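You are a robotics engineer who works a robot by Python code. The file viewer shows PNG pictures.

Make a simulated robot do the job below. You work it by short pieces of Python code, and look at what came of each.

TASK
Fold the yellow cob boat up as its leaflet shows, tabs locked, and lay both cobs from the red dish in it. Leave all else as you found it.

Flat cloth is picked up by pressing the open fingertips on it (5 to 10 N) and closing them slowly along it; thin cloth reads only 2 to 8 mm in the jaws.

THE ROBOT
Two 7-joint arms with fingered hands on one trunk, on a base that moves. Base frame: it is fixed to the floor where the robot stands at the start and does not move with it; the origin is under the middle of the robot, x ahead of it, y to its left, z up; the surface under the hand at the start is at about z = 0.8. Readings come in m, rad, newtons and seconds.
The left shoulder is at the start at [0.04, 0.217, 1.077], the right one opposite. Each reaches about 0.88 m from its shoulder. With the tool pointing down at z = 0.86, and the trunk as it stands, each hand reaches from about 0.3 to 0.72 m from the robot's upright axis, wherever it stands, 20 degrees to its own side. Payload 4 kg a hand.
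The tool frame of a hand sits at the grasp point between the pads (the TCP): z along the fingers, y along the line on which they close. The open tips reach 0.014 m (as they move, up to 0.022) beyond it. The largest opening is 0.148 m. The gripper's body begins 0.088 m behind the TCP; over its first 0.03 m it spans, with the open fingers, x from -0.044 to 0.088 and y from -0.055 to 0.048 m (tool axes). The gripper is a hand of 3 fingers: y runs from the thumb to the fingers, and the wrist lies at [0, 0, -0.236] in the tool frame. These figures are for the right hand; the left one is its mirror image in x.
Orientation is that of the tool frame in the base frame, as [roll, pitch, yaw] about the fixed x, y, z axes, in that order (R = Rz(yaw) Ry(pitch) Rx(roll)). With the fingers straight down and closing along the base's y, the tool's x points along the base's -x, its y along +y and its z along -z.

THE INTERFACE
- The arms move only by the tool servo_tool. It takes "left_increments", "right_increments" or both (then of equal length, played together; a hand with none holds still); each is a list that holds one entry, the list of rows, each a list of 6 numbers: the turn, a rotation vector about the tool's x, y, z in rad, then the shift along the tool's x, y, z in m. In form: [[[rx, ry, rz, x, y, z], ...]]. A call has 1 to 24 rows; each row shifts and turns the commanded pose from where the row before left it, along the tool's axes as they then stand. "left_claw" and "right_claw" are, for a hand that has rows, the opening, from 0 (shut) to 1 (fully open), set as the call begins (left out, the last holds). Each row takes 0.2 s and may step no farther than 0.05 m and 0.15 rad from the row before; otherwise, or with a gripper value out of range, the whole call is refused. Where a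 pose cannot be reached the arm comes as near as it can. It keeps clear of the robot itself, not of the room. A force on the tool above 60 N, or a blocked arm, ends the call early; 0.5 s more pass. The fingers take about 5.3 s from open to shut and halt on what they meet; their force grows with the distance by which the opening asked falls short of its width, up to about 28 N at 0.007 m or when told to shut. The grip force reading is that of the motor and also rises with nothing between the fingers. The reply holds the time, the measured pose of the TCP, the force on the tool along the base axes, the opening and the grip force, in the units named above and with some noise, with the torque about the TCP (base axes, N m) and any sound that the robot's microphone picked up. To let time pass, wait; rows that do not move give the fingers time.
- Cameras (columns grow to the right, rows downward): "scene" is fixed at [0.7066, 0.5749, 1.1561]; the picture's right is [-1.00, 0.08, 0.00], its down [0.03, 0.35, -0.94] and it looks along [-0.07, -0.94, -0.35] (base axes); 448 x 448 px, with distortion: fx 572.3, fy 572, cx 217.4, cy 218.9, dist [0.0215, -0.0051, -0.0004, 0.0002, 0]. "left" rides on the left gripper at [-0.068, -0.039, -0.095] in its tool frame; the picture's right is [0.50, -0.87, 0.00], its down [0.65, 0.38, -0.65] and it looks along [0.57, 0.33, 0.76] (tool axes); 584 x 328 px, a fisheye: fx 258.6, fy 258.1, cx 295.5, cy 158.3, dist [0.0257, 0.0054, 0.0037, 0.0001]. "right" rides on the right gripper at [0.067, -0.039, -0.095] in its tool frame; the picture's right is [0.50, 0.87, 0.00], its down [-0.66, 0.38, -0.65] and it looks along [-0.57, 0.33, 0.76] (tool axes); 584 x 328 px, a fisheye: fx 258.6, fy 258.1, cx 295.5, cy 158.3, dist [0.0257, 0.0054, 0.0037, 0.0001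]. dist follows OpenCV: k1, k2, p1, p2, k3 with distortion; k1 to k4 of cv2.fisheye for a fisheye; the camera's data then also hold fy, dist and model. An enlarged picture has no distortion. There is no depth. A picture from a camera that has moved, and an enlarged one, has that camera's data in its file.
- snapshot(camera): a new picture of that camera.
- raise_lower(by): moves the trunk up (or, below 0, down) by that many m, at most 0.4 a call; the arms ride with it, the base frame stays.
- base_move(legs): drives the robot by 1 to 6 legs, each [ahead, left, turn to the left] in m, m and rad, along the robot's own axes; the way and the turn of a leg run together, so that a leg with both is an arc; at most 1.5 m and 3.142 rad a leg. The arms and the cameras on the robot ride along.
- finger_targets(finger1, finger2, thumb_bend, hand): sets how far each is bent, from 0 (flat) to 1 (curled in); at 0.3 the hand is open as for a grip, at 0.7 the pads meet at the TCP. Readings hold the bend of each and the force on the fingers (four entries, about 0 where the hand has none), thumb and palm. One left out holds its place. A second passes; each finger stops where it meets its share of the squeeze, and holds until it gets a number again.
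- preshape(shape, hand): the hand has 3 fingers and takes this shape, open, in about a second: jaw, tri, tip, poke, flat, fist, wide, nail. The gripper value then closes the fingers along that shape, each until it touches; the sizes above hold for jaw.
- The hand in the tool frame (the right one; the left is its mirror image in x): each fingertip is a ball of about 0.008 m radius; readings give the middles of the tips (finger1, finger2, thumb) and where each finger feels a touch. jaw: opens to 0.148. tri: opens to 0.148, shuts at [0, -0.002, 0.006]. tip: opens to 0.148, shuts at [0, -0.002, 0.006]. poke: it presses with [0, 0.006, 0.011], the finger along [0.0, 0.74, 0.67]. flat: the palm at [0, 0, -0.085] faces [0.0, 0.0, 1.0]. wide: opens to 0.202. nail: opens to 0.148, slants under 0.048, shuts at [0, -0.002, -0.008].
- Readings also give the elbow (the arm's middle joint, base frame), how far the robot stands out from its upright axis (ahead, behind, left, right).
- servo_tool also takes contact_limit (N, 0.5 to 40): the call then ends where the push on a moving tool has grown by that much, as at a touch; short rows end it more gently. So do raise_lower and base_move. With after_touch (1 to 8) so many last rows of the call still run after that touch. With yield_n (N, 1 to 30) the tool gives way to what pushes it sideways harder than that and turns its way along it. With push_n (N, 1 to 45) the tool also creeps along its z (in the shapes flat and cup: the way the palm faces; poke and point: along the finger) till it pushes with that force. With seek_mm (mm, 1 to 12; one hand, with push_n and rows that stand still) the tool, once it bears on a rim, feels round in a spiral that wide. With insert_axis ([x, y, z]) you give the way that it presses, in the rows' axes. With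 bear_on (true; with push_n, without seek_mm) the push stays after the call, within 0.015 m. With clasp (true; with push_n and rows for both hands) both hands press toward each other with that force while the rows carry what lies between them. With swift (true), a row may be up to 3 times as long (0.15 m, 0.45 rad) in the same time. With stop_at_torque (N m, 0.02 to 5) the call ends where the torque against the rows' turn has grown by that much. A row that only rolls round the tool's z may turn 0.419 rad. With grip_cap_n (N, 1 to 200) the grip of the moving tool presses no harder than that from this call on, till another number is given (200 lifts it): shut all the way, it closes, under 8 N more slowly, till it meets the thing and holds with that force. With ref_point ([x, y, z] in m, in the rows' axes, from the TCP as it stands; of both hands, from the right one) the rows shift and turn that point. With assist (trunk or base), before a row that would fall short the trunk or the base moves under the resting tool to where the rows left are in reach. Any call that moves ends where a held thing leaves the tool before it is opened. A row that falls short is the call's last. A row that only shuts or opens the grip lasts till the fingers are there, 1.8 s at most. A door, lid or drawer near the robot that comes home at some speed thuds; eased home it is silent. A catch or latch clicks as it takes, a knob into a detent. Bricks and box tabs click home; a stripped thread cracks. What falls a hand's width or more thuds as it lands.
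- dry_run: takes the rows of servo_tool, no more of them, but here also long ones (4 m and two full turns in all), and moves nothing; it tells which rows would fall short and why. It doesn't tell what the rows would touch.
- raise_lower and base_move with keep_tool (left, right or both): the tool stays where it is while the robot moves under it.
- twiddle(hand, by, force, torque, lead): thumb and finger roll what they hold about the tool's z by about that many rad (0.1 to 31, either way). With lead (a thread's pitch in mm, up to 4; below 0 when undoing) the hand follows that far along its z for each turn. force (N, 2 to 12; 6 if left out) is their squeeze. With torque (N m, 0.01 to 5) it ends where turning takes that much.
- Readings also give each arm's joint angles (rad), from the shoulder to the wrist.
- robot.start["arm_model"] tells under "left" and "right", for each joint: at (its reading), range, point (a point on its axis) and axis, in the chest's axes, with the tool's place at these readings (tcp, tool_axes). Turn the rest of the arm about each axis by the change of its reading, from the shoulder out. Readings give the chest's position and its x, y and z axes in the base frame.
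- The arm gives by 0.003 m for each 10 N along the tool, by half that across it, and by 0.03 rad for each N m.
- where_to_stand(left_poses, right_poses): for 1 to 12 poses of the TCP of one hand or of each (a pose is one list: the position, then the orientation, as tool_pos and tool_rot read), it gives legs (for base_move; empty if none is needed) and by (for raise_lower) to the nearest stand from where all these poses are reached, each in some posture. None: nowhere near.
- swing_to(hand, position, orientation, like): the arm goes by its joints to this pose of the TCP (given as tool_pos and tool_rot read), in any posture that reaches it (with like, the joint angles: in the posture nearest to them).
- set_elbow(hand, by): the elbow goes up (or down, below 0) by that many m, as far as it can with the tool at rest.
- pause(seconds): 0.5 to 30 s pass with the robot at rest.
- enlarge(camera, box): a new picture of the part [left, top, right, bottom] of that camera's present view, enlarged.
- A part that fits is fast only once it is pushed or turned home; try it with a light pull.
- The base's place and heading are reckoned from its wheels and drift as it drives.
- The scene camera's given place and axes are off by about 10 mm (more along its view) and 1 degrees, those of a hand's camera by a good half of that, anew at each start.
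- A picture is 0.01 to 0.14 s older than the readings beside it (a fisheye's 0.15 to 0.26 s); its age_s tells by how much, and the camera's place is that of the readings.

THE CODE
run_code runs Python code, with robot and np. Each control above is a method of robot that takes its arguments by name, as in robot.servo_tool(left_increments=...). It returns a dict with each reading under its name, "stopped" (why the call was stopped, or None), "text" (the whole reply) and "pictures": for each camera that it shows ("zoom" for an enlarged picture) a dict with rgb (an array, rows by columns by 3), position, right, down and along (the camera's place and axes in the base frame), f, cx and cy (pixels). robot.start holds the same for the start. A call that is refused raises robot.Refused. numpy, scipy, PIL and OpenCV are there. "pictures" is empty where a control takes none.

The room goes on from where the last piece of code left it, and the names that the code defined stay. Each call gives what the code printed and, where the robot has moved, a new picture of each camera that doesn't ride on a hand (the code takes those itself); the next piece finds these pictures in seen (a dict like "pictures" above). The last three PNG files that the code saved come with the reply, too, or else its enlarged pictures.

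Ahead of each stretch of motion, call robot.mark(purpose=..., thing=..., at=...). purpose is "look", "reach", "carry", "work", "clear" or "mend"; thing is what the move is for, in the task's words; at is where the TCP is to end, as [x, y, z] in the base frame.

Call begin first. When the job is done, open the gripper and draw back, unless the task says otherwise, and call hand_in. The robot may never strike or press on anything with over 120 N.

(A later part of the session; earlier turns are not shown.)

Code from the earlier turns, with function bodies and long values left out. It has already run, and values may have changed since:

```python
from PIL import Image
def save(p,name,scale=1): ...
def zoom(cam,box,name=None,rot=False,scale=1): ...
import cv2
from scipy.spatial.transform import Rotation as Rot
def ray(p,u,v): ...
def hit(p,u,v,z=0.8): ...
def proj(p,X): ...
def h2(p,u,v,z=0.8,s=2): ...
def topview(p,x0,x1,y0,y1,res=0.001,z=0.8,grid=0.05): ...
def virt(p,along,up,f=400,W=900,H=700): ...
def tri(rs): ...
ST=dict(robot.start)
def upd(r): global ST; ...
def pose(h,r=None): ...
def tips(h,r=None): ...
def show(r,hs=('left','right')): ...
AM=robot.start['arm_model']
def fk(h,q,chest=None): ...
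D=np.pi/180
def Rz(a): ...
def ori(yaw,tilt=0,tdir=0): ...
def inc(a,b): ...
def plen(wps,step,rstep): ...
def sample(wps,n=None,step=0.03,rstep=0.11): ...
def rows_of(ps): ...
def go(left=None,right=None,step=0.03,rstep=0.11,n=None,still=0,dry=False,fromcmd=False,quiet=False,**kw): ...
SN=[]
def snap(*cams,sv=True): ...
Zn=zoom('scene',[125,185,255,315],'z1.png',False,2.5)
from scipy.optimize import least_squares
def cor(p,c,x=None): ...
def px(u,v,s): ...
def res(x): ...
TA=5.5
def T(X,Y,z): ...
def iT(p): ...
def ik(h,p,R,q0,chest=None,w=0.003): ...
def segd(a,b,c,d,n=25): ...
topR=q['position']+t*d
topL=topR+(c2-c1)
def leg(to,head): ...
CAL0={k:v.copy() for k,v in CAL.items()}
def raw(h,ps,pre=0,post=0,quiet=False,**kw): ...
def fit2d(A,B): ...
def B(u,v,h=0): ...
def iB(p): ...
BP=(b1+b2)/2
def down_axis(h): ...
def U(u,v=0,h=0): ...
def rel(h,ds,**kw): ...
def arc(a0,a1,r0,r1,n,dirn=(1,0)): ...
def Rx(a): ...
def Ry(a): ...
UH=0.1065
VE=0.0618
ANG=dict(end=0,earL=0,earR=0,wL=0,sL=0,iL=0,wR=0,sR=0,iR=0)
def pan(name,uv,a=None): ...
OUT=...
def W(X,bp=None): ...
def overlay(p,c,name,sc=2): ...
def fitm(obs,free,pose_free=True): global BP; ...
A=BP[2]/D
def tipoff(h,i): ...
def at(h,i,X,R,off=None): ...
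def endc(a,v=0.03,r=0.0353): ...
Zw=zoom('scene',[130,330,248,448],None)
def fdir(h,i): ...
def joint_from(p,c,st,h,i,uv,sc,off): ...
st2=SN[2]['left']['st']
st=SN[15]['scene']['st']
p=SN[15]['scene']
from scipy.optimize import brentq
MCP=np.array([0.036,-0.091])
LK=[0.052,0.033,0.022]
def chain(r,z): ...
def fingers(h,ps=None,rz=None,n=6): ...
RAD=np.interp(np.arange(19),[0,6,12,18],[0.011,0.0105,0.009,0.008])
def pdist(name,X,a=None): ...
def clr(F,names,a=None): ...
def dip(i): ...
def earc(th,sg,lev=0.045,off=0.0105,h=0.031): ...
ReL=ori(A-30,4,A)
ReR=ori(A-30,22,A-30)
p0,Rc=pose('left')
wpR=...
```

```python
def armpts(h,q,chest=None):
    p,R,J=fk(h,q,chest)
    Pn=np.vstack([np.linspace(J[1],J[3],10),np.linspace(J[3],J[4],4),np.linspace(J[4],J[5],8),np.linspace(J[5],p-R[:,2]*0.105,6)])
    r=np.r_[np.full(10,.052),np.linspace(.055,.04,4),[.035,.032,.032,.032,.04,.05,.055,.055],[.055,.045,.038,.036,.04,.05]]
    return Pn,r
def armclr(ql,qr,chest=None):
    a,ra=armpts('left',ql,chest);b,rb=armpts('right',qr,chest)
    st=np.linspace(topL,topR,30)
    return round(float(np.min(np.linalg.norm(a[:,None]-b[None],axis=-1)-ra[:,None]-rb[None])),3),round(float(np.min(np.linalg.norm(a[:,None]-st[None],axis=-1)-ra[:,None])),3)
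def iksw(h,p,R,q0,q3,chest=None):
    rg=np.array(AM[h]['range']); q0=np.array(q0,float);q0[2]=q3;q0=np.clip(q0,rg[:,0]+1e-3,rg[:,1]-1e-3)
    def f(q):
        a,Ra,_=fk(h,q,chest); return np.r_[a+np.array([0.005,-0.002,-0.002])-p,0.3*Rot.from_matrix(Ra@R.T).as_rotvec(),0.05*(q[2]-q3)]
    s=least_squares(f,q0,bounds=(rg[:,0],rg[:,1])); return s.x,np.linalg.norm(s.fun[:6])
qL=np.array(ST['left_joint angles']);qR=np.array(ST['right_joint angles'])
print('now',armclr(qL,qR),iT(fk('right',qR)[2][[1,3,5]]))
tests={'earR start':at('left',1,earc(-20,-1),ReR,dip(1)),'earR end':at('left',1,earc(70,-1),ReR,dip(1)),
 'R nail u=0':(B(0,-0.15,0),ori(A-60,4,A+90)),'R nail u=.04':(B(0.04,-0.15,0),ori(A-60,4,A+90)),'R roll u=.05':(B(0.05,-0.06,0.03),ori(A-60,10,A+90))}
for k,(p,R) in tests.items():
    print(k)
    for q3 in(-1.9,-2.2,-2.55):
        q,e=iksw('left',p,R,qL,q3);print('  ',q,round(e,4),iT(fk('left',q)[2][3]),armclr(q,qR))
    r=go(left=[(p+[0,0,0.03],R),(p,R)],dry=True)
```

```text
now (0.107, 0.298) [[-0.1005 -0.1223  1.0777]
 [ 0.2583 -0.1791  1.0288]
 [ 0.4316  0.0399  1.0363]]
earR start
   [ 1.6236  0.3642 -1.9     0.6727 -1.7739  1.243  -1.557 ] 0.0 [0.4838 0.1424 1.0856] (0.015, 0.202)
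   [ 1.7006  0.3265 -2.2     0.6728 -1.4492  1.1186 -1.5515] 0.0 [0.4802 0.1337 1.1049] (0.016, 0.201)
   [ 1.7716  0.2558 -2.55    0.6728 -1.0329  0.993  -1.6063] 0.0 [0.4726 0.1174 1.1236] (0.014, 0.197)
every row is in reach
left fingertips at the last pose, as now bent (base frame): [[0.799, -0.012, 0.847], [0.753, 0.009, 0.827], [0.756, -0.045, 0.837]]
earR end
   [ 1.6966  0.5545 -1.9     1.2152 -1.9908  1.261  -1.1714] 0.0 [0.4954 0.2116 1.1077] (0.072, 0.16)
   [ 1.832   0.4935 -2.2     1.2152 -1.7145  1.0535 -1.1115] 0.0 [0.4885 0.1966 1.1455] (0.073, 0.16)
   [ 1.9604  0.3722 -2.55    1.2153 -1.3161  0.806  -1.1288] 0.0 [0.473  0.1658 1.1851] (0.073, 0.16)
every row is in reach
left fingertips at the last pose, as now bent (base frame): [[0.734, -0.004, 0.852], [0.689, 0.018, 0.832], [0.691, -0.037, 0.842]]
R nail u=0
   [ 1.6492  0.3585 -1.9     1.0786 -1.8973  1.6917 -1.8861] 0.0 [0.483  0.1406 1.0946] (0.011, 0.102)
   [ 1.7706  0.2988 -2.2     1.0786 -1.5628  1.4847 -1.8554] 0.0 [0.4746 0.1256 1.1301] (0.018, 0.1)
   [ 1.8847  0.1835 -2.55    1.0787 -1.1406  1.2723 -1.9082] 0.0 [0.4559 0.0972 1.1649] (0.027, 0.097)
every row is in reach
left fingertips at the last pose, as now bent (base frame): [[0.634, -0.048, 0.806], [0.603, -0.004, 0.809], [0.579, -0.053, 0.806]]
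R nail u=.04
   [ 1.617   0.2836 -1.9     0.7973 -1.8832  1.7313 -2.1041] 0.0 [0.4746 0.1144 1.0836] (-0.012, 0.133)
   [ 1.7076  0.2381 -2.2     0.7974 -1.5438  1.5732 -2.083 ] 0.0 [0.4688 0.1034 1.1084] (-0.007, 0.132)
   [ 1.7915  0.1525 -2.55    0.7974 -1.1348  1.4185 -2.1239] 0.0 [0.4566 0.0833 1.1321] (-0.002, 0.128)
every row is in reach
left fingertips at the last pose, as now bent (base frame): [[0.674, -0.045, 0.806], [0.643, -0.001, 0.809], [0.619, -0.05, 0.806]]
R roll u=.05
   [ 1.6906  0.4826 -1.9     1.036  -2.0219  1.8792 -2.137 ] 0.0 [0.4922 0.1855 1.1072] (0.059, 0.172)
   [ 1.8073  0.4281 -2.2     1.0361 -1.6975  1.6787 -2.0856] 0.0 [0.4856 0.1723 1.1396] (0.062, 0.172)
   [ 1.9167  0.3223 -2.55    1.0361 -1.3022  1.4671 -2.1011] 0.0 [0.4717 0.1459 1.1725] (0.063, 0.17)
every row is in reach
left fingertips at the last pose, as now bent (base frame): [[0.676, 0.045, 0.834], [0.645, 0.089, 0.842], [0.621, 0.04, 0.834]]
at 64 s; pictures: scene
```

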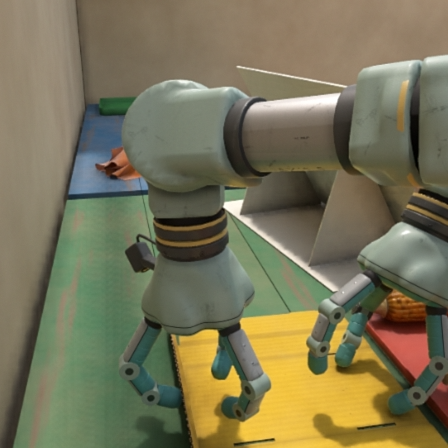

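```python
p0,Rc=pose('left')
e0=earc(-26,-1,lev=0.040)
wpR=[(p0+U(0.004,0,0.027),Rc),at('left',1,e0+[0.0,0.012,0.028],ReR,dip(1)),at('left',1,e0,ReR,dip(1))]
for ps in sample([(p0,Rc)]+wpR,14): print(clr(fingers('left',ps),['end','earR']))
robot.mark(purpose='reach',thing='yellow cob boat',at=list(wpR[-1][0]))
r=go(left=wpR,step=0.02)
print(armclr(ST['left_joint angles'],ST['right_joint angles']))
s=snap('scene','right',sv=False);save(s['scene'],'z1.png',2)
if not r['stopped']:
    wp=[at('left',1,earc(t,-1),ReR,dip(1)) for t in np.linspace(0,124,7)]
    robot.mark(purpose='work',thing='yellow cob boat',at=list(wp[-1][0]))
    go(left=wp,step=0.011,still=2,fromcmd=True)
    s=snap('scene','left','right',sv=False);ANG['earR']=127;overlay(s['left'],'left','z2.png');overlay(s['right'],'right','z3.png')
```

```text
{'end': [0.4, 28.7, 28.6], 'earR': [80.8, 113.6, 55.2]}
{'end': [3.8, 30.1, 29.9], 'earR': [81.4, 114.1, 57.2]}
{'end': [14.7, 31.4, 31.1], 'earR': [79.2, 110.1, 56.5]}
{'end': [20.2, 25.6, 26.0], 'earR': [67.3, 94.5, 44.3]}
{'end': [26.1, 20.1, 21.4], 'earR': [57.2, 79.0, 32.1]}
{'end': [32.3, 15.3, 17.6], 'earR': [49.8, 63.6, 21.3]}
{'end': [38.5, 11.4, 15.2], 'earR': [46.2, 48.7, 16.5]}
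{'end': [44.9, 9.4, 19.8], 'earR': [47.1, 34.6, 16.7]}
{'end': [51.3, 9.9, 30.9], 'earR': [52.3, 22.5, 18.7]}
{'end': [59.8, 10.8, 44.5], 'earR': [59.2, 15.8, 22.1]}
{'end': [70.6, 11.3, 59.2], 'earR': [66.0, 14.9, 26.6]}
{'end': [82.8, 13.8, 74.4], 'earR': [72.9, 15.1, 31.4]}
{'end': [95.9, 21.2, 89.8], 'earR': [79.7, 19.8, 38.5]}
{'end': [97.8, 15.3, 94.8], 'earR': [75.9, 12.8, 33.6]}
{'end': [100.2, 8.3, 100.5], 'earR': [72.6, 3.8, 26.8]}
t 66.7 stopped: None
left pos [0.772, -0.0085, 0.8305] rot [-3.141, 0.385, 2.704] F [0.7, -0.2, 0.5] w 0.0475 gf 0.0 ff [0.0, 1.4, 0.0, 0.0, 0.0, 0.1] bend [0.61, 0.61, 0.49]
  tips(tool) [[-0.0268, 0.0156, -0.0084], [0.0276, 0.016, -0.0088], [0.0001, -0.0325, -0.0083]] elbow [0.4695, 0.2006, 1.0778] q [1.592, 0.415, -1.768, 0.737, -1.92, 1.288, -1.546]
  * left_touch [None, [0.0616, 0.0292, -0.0374], None]
  * right_still pressing with 12
  * right_touch [[0.043, 0.0186, 0.0146], None, [0.0056, -0.0502, 0.0131]]
  * left joints allow a turn about the tool's z of [1.396, -4.712]
(0.028, 0.207)
snap 20
t 70.5 stopped: None
left pos [0.6988, 0.0327, 0.8352] rot [3.141, 0.385, 2.705] F [0.2, 0.3, 0.8] w 0.0493 gf 0.1 ff [0.1, 1.1, 0.0, 0.0, 0.0, 0.0] bend [0.61, 0.61, 0.49]
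  tips(tool) [[-0.0268, 0.0156, -0.0084], [0.0286, 0.0151, -0.0065], [-0.0005, -0.0301, -0.0068]] elbow [0.4705, 0.3058, 1.1002] q [1.679, 0.689, -1.836, 1.372, -2.087, 1.304, -1.157]
  * left_mean force [2.47, 0.0, 2.64]
  * left_touch [None, [0.0531, 0.021, -0.0128], None]
  * right_mean force [0.02, 0.46, 5.32]
  * right_still pressing with 12
  * right_touch [[0.0391, 0.0194, 0.014], None, [0.0055, -0.0448, 0.0143]]
  * left joints allow a turn about the tool's z of [1.92, -4.538]
snap 21
at 71 s; pictures: scene, z1.png, z2.png, z3.png
```

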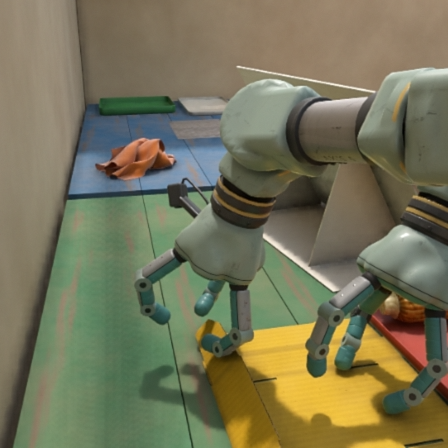

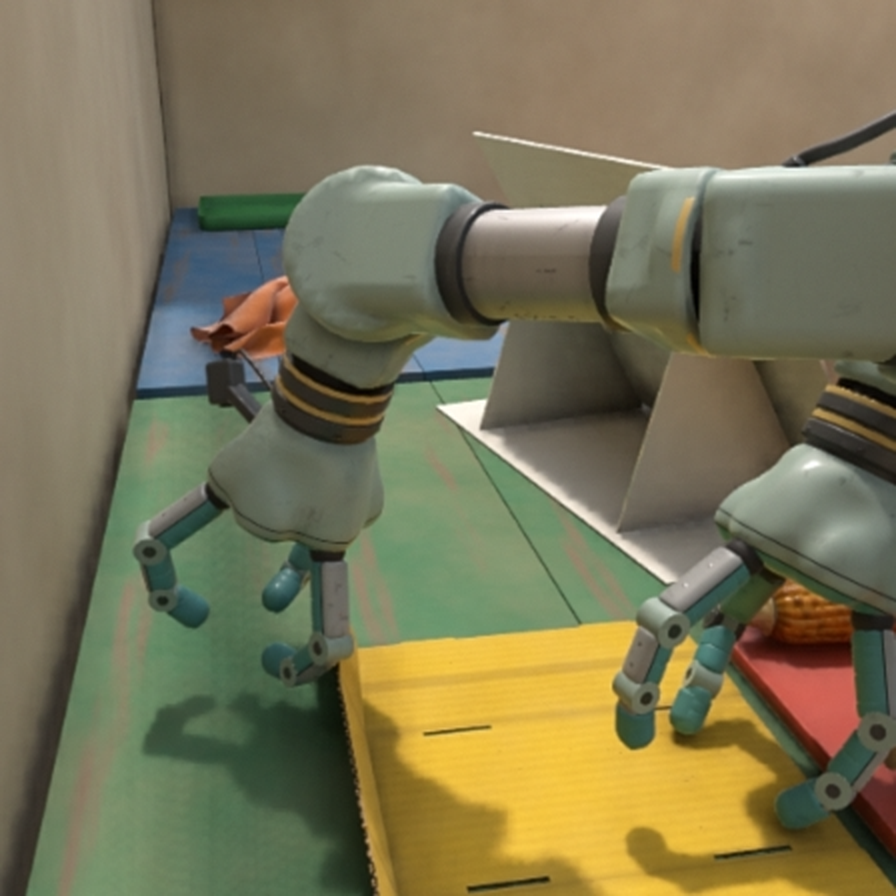

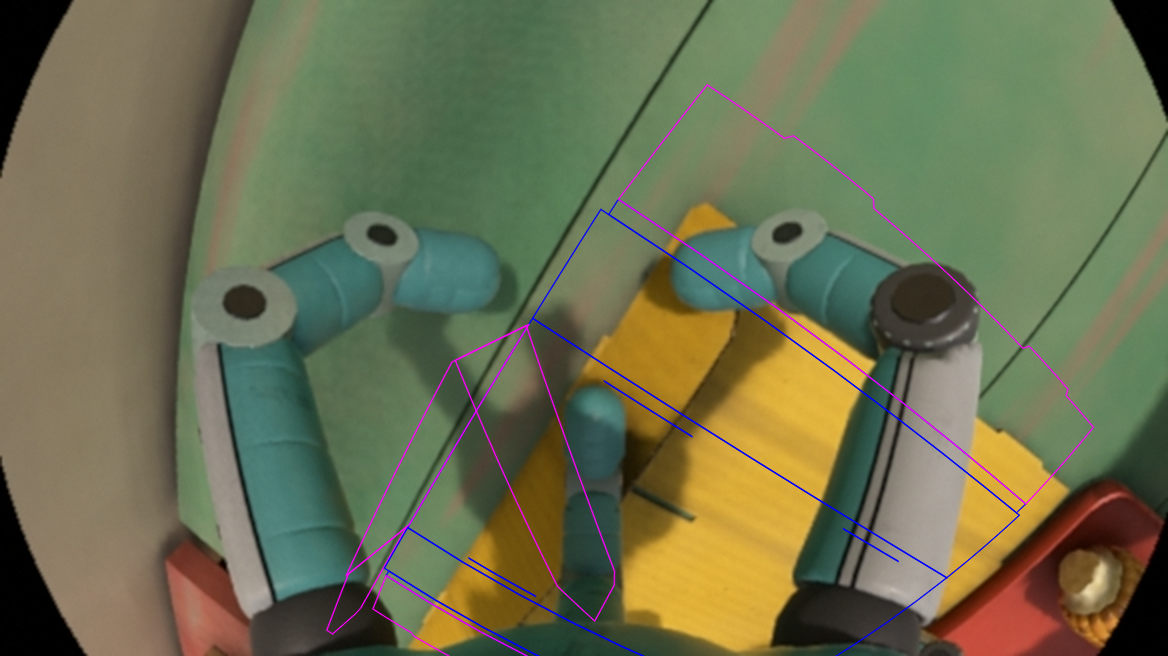

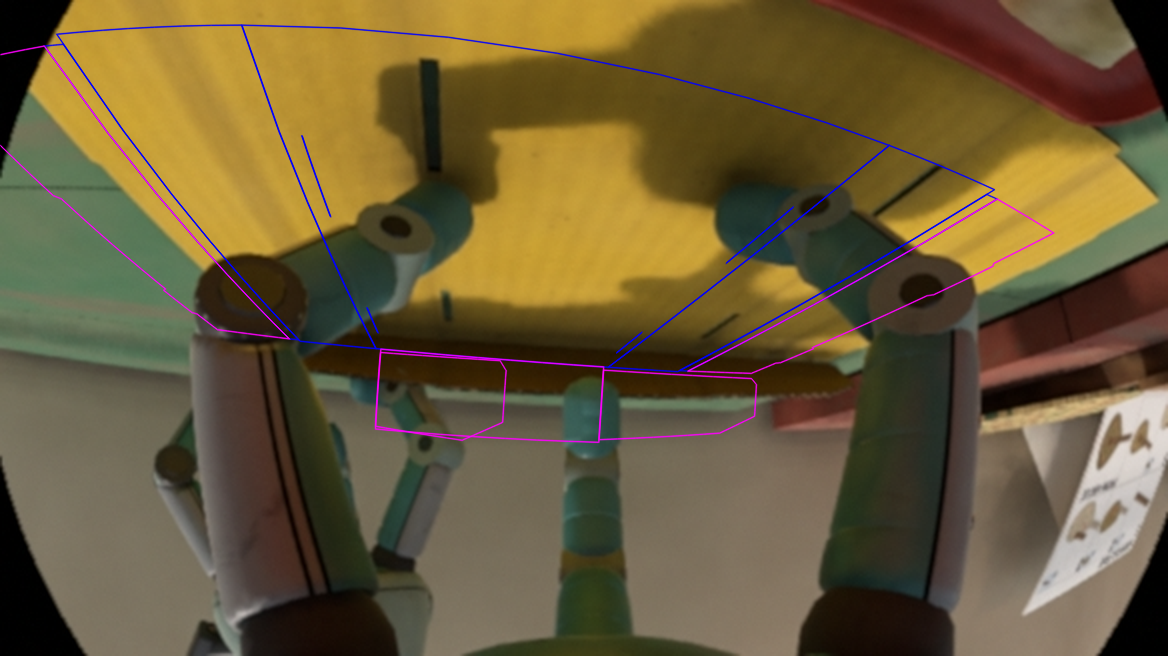

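```python
show(ST,['right'])
save(s['scene'],'z1.png',2)
Za=zoom('left',[440,200,584,328],'z2.png',False,1.5)
Image.fromarray(topview(cor(s['left'],'left'),0.2,0.9,-0.3,0.3,z=0.815)).save('z3.png')
```

```text
t 70.5 stopped: None
right pos [0.5406, 0.1201, 0.8271] rot [2.859, 0.455, 2.91] F [1.9, 1.6, 10.9] w 0.0717 gf 0.1 ff [3.4, 0.0, 0.1, 0.0, 7.5, 0.1] bend [0.51, 0.49, 0.51]
  tips(tool) [[0.0368, 0.0227, 0.0056], [-0.041, 0.0226, 0.0058], [0.0003, -0.0416, 0.0046]] elbow [0.2747, -0.1555, 1.0254] q [1.414, -0.325, -1.525, 1.258, -2.541, 1.463, 2.475]
  * left joints allow a turn about the tool's z of [1.92, -4.538]
  * left_touch [None, [0.0531, 0.021, -0.0128], None]
  * stopped in row 5 (left hand) the force on the tool changed by as much as was asked; the commanded pose now lies on the row's line, as far along as the tool got
  * left_still pressing with 3
  * left_mean force [2.47, 0.0, 2.64]
  * right_mean force [0.02, 0.46, 5.32]
  * right joints allow a turn about the tool's z of [0.698, -5.76]
  * right_touch [[0.0391, 0.0194, 0.014], None, [0.0055, -0.0448, 0.0143]]
  * right_still pressing with 12
at 71 s; pictures: z1.png, z2.png, z3.png
```

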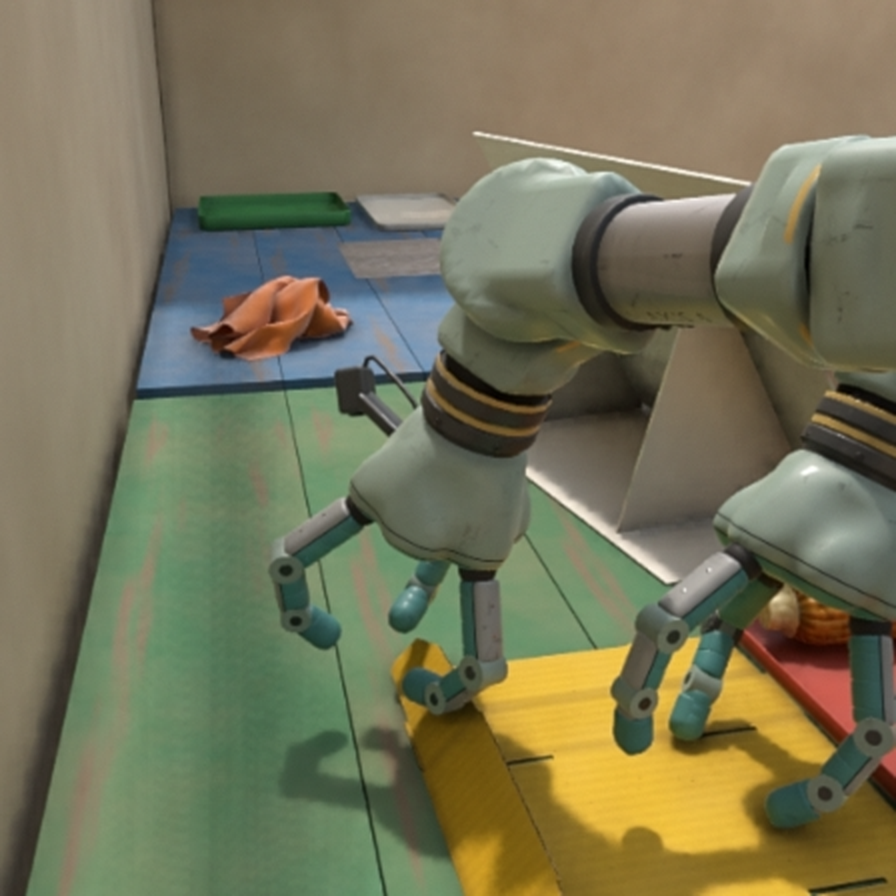

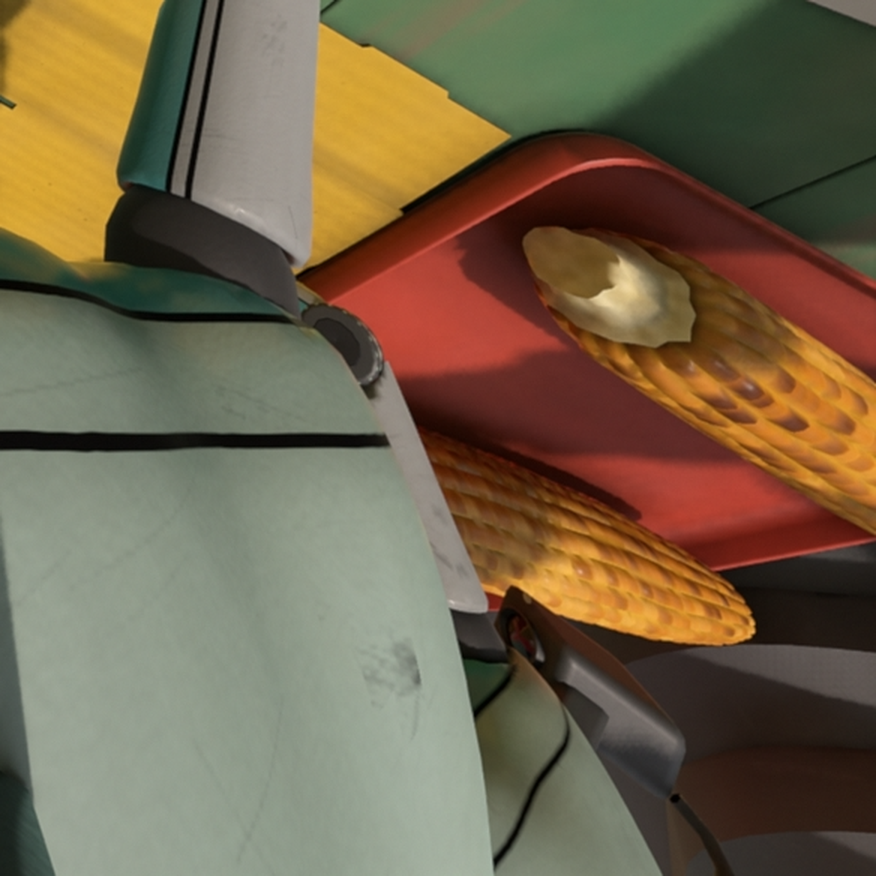

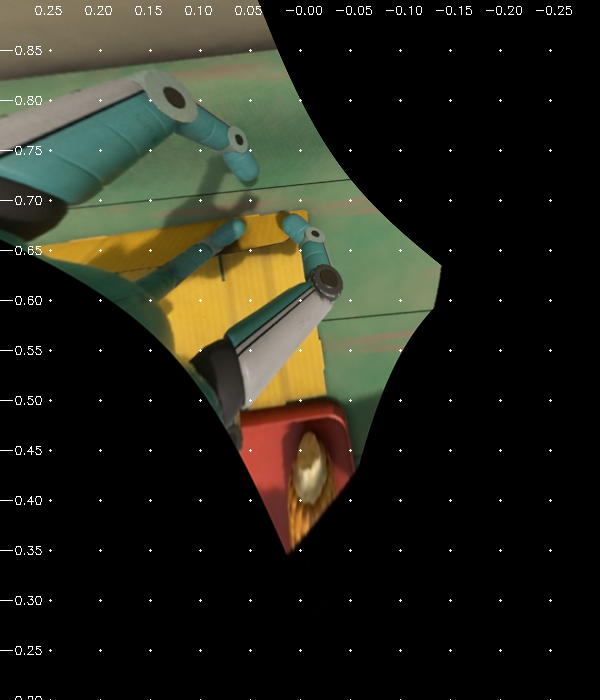

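```python
def upd(r):
    global ST
    ST={k:v for k,v in ST.items() if k in robot.start}
    for k,v in r.items():
        if k!='pictures': ST[k]=v
    return r
Sx,Lx,Rr=s['scene'],s['left'],s['right'];ANG['end']=140;ANG['earR']=0
BP=BP+np.array([-0.025,0.03,0.05])
fitm([('scene',Sx,2,(552,758),'base',(.0383,-.0593)),('scene',Sx,2,(755,729),'base',(-.075,-.0593)),('scene',Sx,2,(885,881),'base',(-.075,.0593)),('scene',Sx,2,(806,892),'base',(-.0383,.0593)),
('left',Lx,2,(694,519),'base',(.0383,-.0593)),('left',Za,1.5,(510,135),'base',(-.1005,-.1555)),('left',Za,1.5,(402,211),'base',(-.1037,-.1075)),
('scene',Sx,2,(540,850),'end',[(.1495,-.05),(.1495,.05)]),('scene',Sx,2,(417,640),'earR',(.1322,-.1635))],['end','earR'])
overlay(Sx,'scene','z1.png');overlay(Lx,'left','z2.png');overlay(Rr,'right','z3.png')
A=BP[2]/D
print(fingers('left')[:,[6,12,18]],fingers('right')[:,[6,12,18]])
OPEN=(0.082,0.006)
def otip(i,rz=OPEN,h='left'): return rz[0]*fdir(h,i)+[0,0,rz[1]]
def eart(th,sg,lev=0.082,off=0.0095,end=78):
    sd='earL' if sg>0 else 'earR';a=dict(ANG,end=end,**{sd:th})
    o,e1,e2=pan(sd,[(UH+0.0135,sg*(VE+lev)),(UH+1.0135,sg*(VE+lev)),(UH+0.0135,sg*(VE+lev)+1)],a)
    return o-off*np.cross(e1-o,e2-o)+[0,0,0.002]
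ReR=ori(TA-30,26,TA-48)
for t in(-10,30,60,90,125):
    ps=at('left',1,eart(t,-1),ReR,otip(1));F=fingers('left',ps,OPEN);q,e=iksw('left',*ps,qL,-1.8)
    print(t,eart(t,-1),clr(F,['earR','end'],dict(ANG,end=78,earR=max(t,0))),'maxX',iT(W(F.reshape(-1,3)))[:,0].max().round(3),round(np.min(np.linalg.norm(F.reshape(-1,1,3)-fingers('right').reshape(1,-1,3),axis=-1)),3),q[3].round(2),round(e,4),armclr(q,ST['right_joint angles']))
```

```text
BP [0.576  0.0856 0.8012] 7.65 {'end': 131.3, 'earL': 0, 'earR': 2.1, 'wL': 0, 'sL': 0, 'iL': 0, 'wR': 0, 'sR': 0, 'iR': 0} res mm [1.1 1.1 1.  0.6 0.8 0.7 2.1 0.1 0.4]
[[[ 0.1641 -0.1158  0.099 ]
  [ 0.161  -0.1217  0.0667]
  [ 0.1448 -0.1232  0.0519]]

 [[ 0.077  -0.06    0.057 ]
  [ 0.0918 -0.077   0.0329]
  [ 0.103  -0.0957  0.0295]]

 [[ 0.0692 -0.1684  0.0773]
  [ 0.086  -0.1631  0.0494]
  [ 0.0998 -0.1485  0.0403]]] [[[-0.0872  0.0241  0.0496]
  [-0.0668  0.0221  0.0237]
  [-0.0507  0.0161  0.01  ]]

 [[ 0.0028 -0.0099  0.0975]
  [ 0.0138 -0.0075  0.0665]
  [ 0.0152 -0.0072  0.0446]]

 [[-0.0638 -0.0801  0.05  ]
  [-0.0461 -0.0687  0.0245]
  [-0.0342 -0.0555  0.0115]]]
-10 [ 0.1324 -0.1409  0.0103] {'earR': [114.9, 3.9, 97.6], 'end': [149.6, 67.6, 159.7]} maxX 0.827 0.172 0.88 0.0 (0.048, 0.198)
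30 [ 0.0773 -0.1376  0.022 ] {'earR': [111.3, -7.7, 105.4], 'end': [140.9, 74.4, 171.7]} maxX 0.772 0.138 1.25 0.0 (0.073, 0.154)
60 [ 0.0445 -0.111   0.029 ] {'earR': [109.3, -5.4, 112.0], 'end': [117.6, 75.0, 170.1]} maxX 0.738 0.098 1.48 0.0 (0.049, 0.146)
90 [ 0.0291 -0.0713  0.0323] {'earR': [84.4, -2.0, 118.3], 'end': [84.0, 75.2, 158.0]} maxX 0.721 0.062 1.65 0.0 (0.036, 0.167)
125 [ 0.0383 -0.0225  0.0303] {'earR': [56.5, 0.4, 115.6], 'end': [55.0, 65.3, 124.3]} maxX 0.728 0.023 1.71 0.0 (0.03, 0.213)
at 71 s; pictures: z1.png, z2.png, z3.png
```

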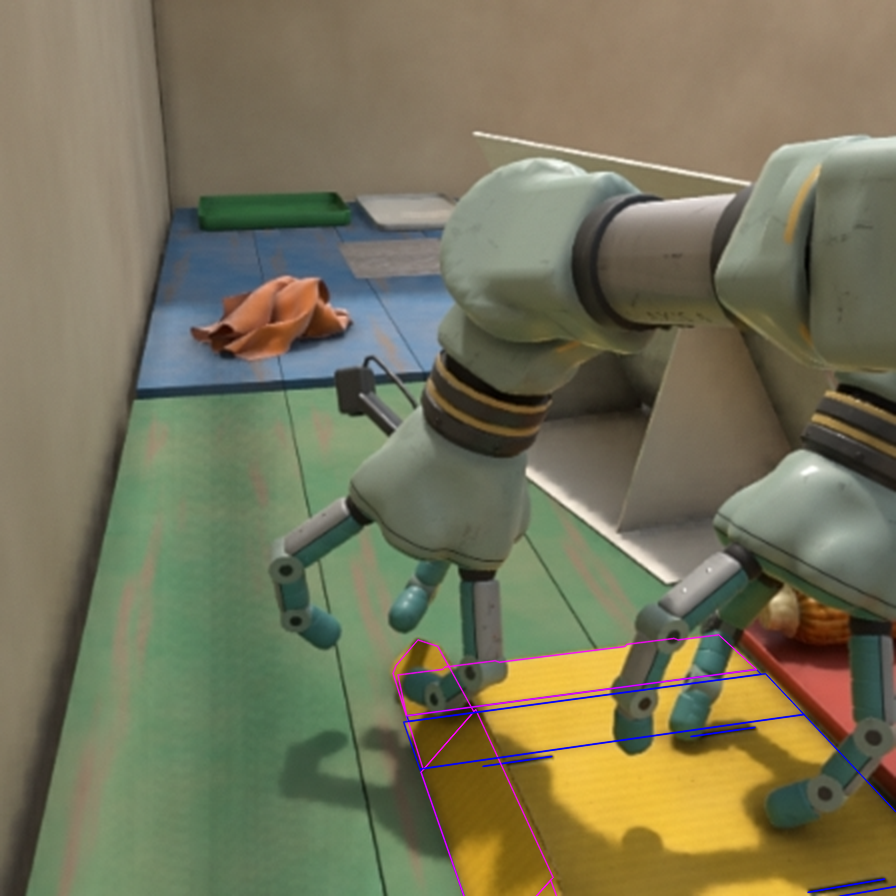

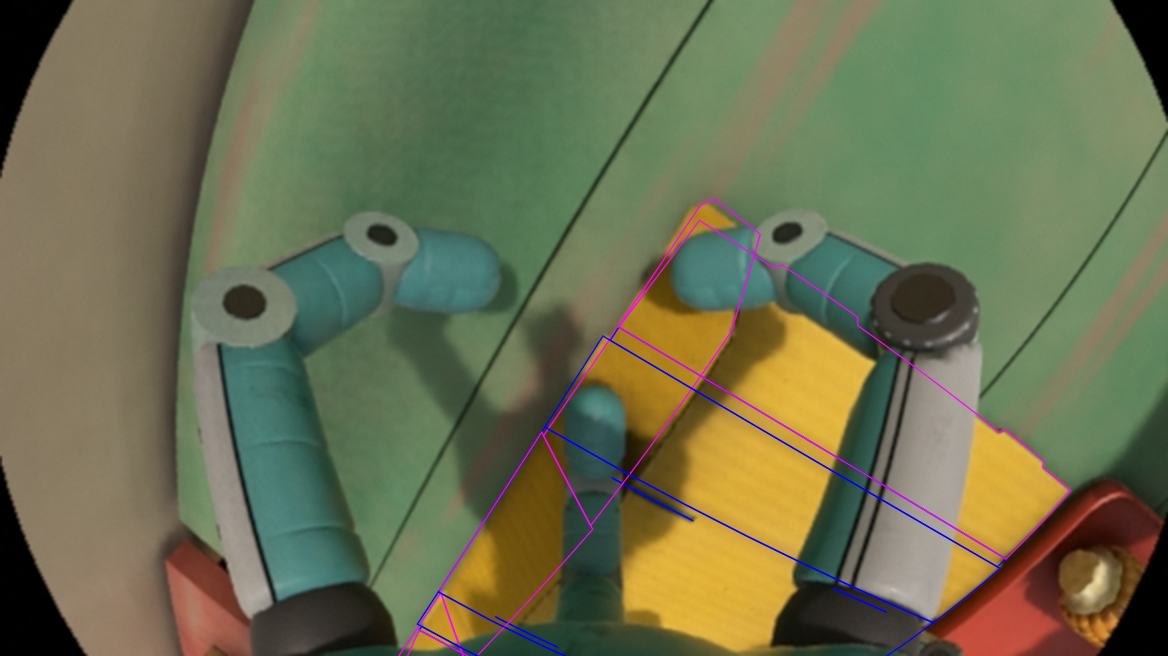

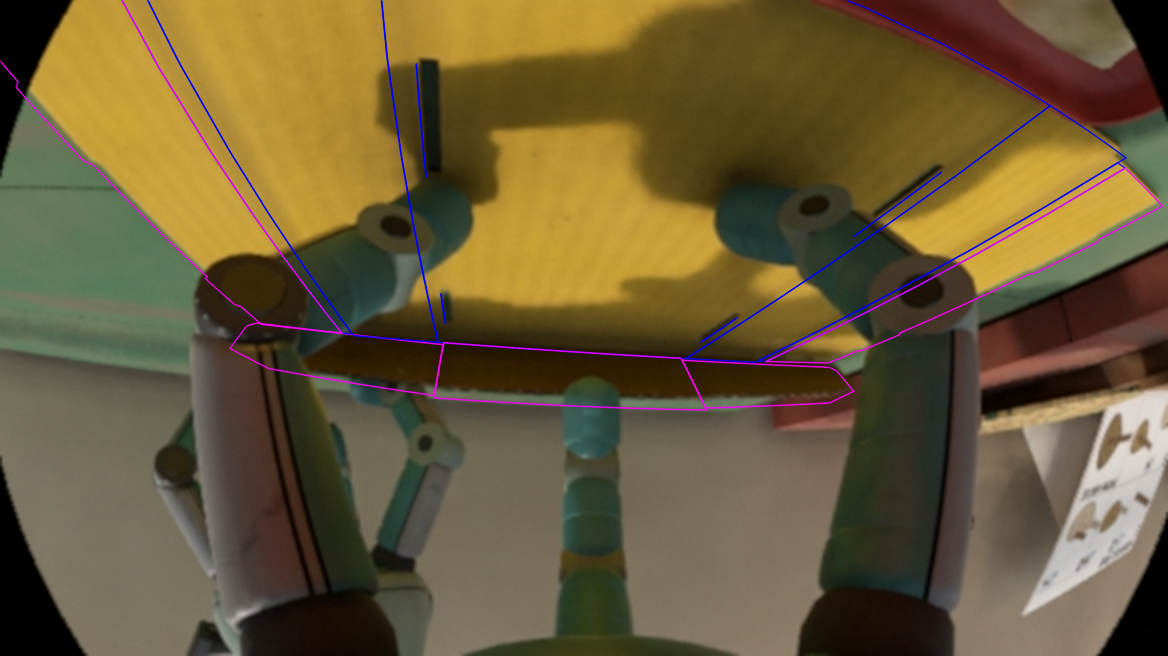

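```python
q=cor(Sx,'scene');print('rim now',iT(h2(q,742,632,0.815)),iT(h2(q,890,785,0.815)));q=cor(SN[7]['scene'],'scene');print('rim before',iT(h2(q,712,626,0.815)),iT(h2(q,890,845,0.815)))
p0,Rc=pose('left');pr,Rr_=pose('right')
td=13;Rh=ori(A+td-30,30,A+td)
ph=B(-0.080+0.016,0.0,0.0105)-Rh@np.array([0.023*0.866,-0.023*0.5,0.006]);print(iT(ph))
wl=[(p0+U(0.014,0,0.012),Rc),(p0+U(0.014,0,0.04),ReR),at('left',1,(0.066,-0.01,0.06),ReR,otip(1)),at('left',1,(0.068,-0.003,0.013),ReR,otip(1))]
wr=[(pr+[0,0,0.012],Rr_),(ph+[0,0,0.012],Rh),(ph+[0,0,0.007],Rh)]
r=go(left=wl,right=wr,dry=True,n=19)
ql,_=iksw('left',*wl[-1],qL,-1.8);qr,_=iksw('right',*wr[-1],qR,-1.52);print(armclr(ql,qr),qr,clr(fingers('left',wl[-1],OPEN),['end','earR'],dict(ANG,end=78)))
if 'every row is in reach' in r and armclr(ql,qr)[0]>0.02:
    robot.mark(purpose='mend',thing='yellow cob boat',at=list(wl[-1][0]))
    go(left=wl,right=wr,n=19,left_claw=1.0,right_claw=0.52)
    print(iB(tips('left')),iB(tips('right')))
    s=snap('scene','left','right',sv=False);ANG['end']=78;ANG['earR']=0
    overlay(s['scene'],'scene','z1.png');overlay(s['left'],'left','z2.png');overlay(s['right'],'right','z3.png')
```

```text
rim now [ 0.4776 -0.0505  0.815 ] [0.4722 0.0993 0.815 ]
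rim before [ 0.492  -0.0608  0.815 ] [0.4953 0.1378 0.815 ]
[0.5283 0.0876 0.8284]
every row is in reach
left fingertips at the last pose, as now bent (base frame): [[0.7, 0.093, 0.87], [0.657, 0.111, 0.85], [0.657, 0.061, 0.865]]
right fingertips at the last pose, as now bent (base frame): [[0.49, 0.168, 0.815], [0.559, 0.152, 0.847], [0.516, 0.097, 0.814]]
(0.072, 0.244) [ 1.4192 -0.3366 -1.52    1.3416 -2.5796  1.532   2.5303] {'end': [59.7, 32.6, 84.9], 'earR': [60.8, 63.1, 52.4]}
t 75.2 stopped: None
left pos [0.6755, 0.0875, 0.8539] rot [-2.991, 0.434, 2.745] F [-0.7, -0.1, -0.3] w 0.148 gf 0.0 ff [0.0, 0.0, 0.0, 0.0, 0.1, 0.0] bend [0.3, 0.3, 0.3]
  tips(tool) [[-0.0705, 0.0415, 0.0055], [0.0717, 0.0411, 0.0061], [-0.0011, -0.0822, 0.0067]] elbow [0.4429, 0.3929, 1.0978] q [1.676, 0.944, -1.758, 1.604, -2.046, 1.229, -1.157]
right pos [0.5186, 0.1376, 0.8303] rot [2.863, 0.438, 2.911] F [0.7, 0.7, -0.9] w 0.0769 gf 0.0 ff [0.0, 0.0, 0.0, 0.1, 0.1, 0.1] bend [0.49, 0.49, 0.49]
  tips(tool) [[0.0404, 0.023, 0.0063], [-0.041, 0.0226, 0.0058], [0.0008, -0.0476, 0.0063]] elbow [0.2743, -0.1496, 1.0276] q [1.424, -0.337, -1.536, 1.335, -2.564, 1.515, 2.543]
  * left joints allow a turn about the tool's z of [1.92, -4.712]
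  * right joints allow a turn about the tool's z of [0.698, -5.76]
[[ 0.1821 -0.0673  0.0718]
 [ 0.0707 -0.0026  0.0115]
 [ 0.0596 -0.1374  0.0583]] [[-0.0723  0.0387  0.0122]
 [-0.0037  0.0121  0.0471]
 [-0.0552 -0.0404  0.0114]]
snap 22
at 75 s; pictures: scene, z1.png, z2.png, z3.png
```

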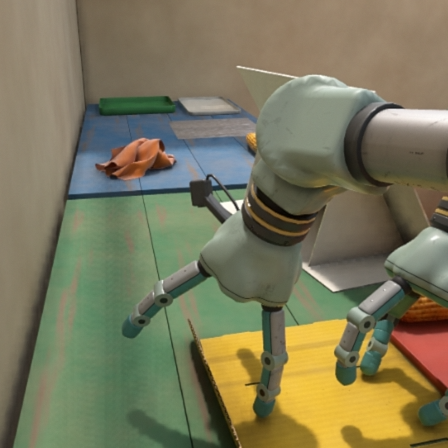

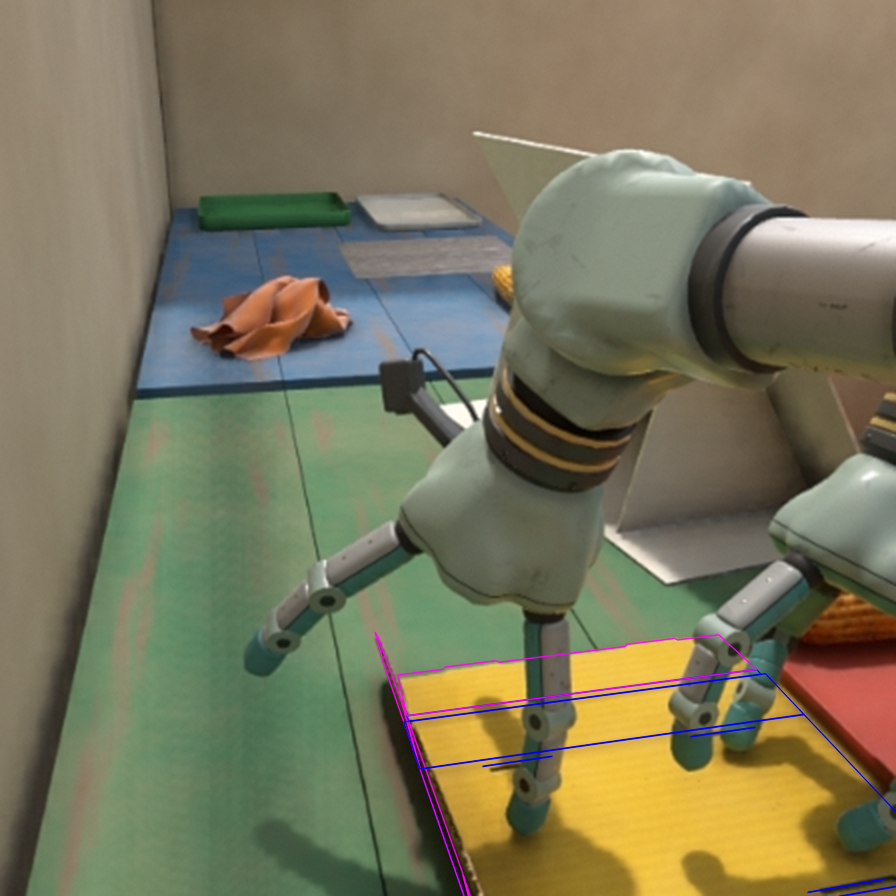

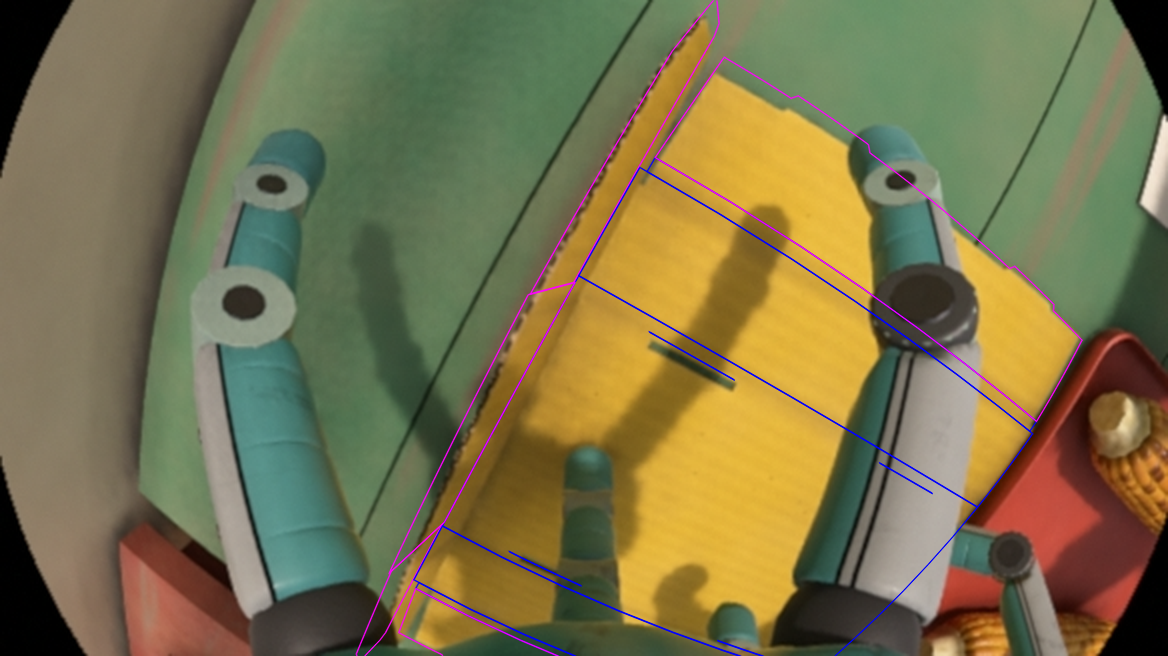

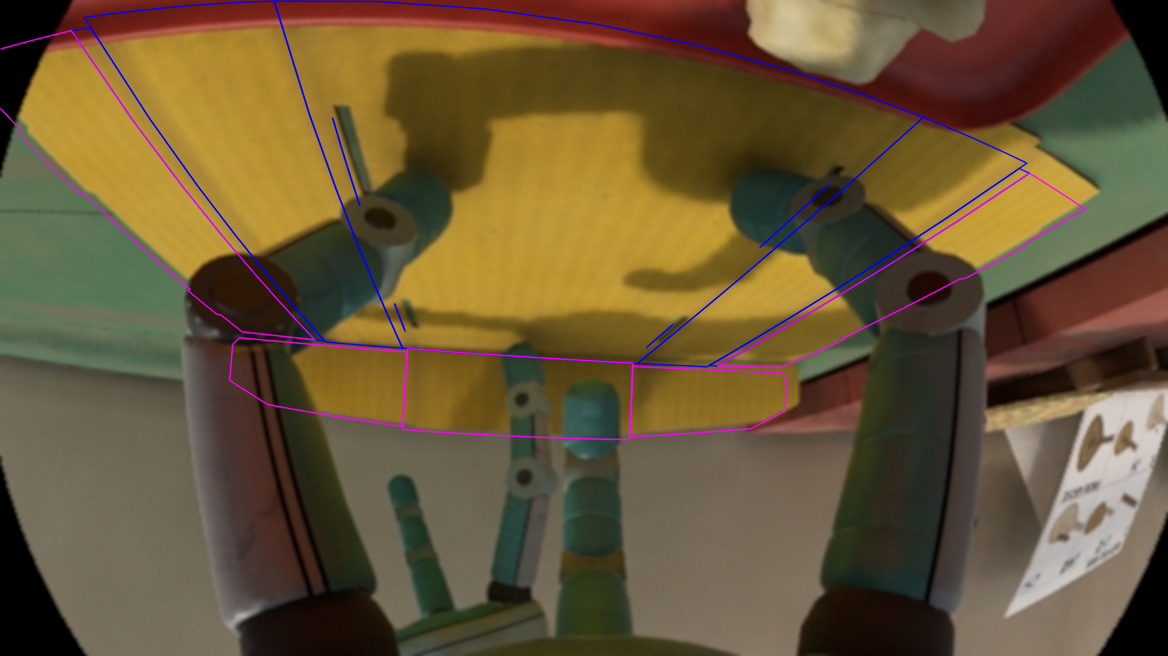

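```python
p0,Rc=pose('left')
robot.mark(purpose='mend',thing='yellow cob boat',at=list(p0+U(0.022,-0.005,-0.004)))
go(left=[(p0+[0,0,-0.0035],ReR)],n=2,quiet=True)
p0,Rc=pose('left')
raw('left',sample([(p0,Rc),(p0+U(0.023,-0.005),Rc)],6),pre=4,push_n=3,insert_axis=down_axis('left'))
s=snap('scene','left','right')
```

```text
t 78.4 stopped: None
left pos [0.6967, 0.0842, 0.8506] rot [-2.994, 0.424, 2.746] F [0.0, -0.3, 3.4] w 0.1482 gf 0.1 ff [0.0, 2.6, 0.0, 0.0, 0.1, 0.1] bend [0.3, 0.31, 0.3]
  tips(tool) [[-0.0705, 0.0415, 0.0055], [0.0702, 0.0409, 0.006], [-0.0011, -0.0822, 0.0067]] elbow [0.4556, 0.3754, 1.0938] q [1.66, 0.897, -1.751, 1.48, -1.997, 1.222, -1.244]
  * left_touch [None, [0.0775, 0.0406, 0.0128], None]
  * left joints allow a turn about the tool's z of [1.745, -4.712]
snap 23
at 78 s; pictures: scene, scene.png, left.png, right.png
```

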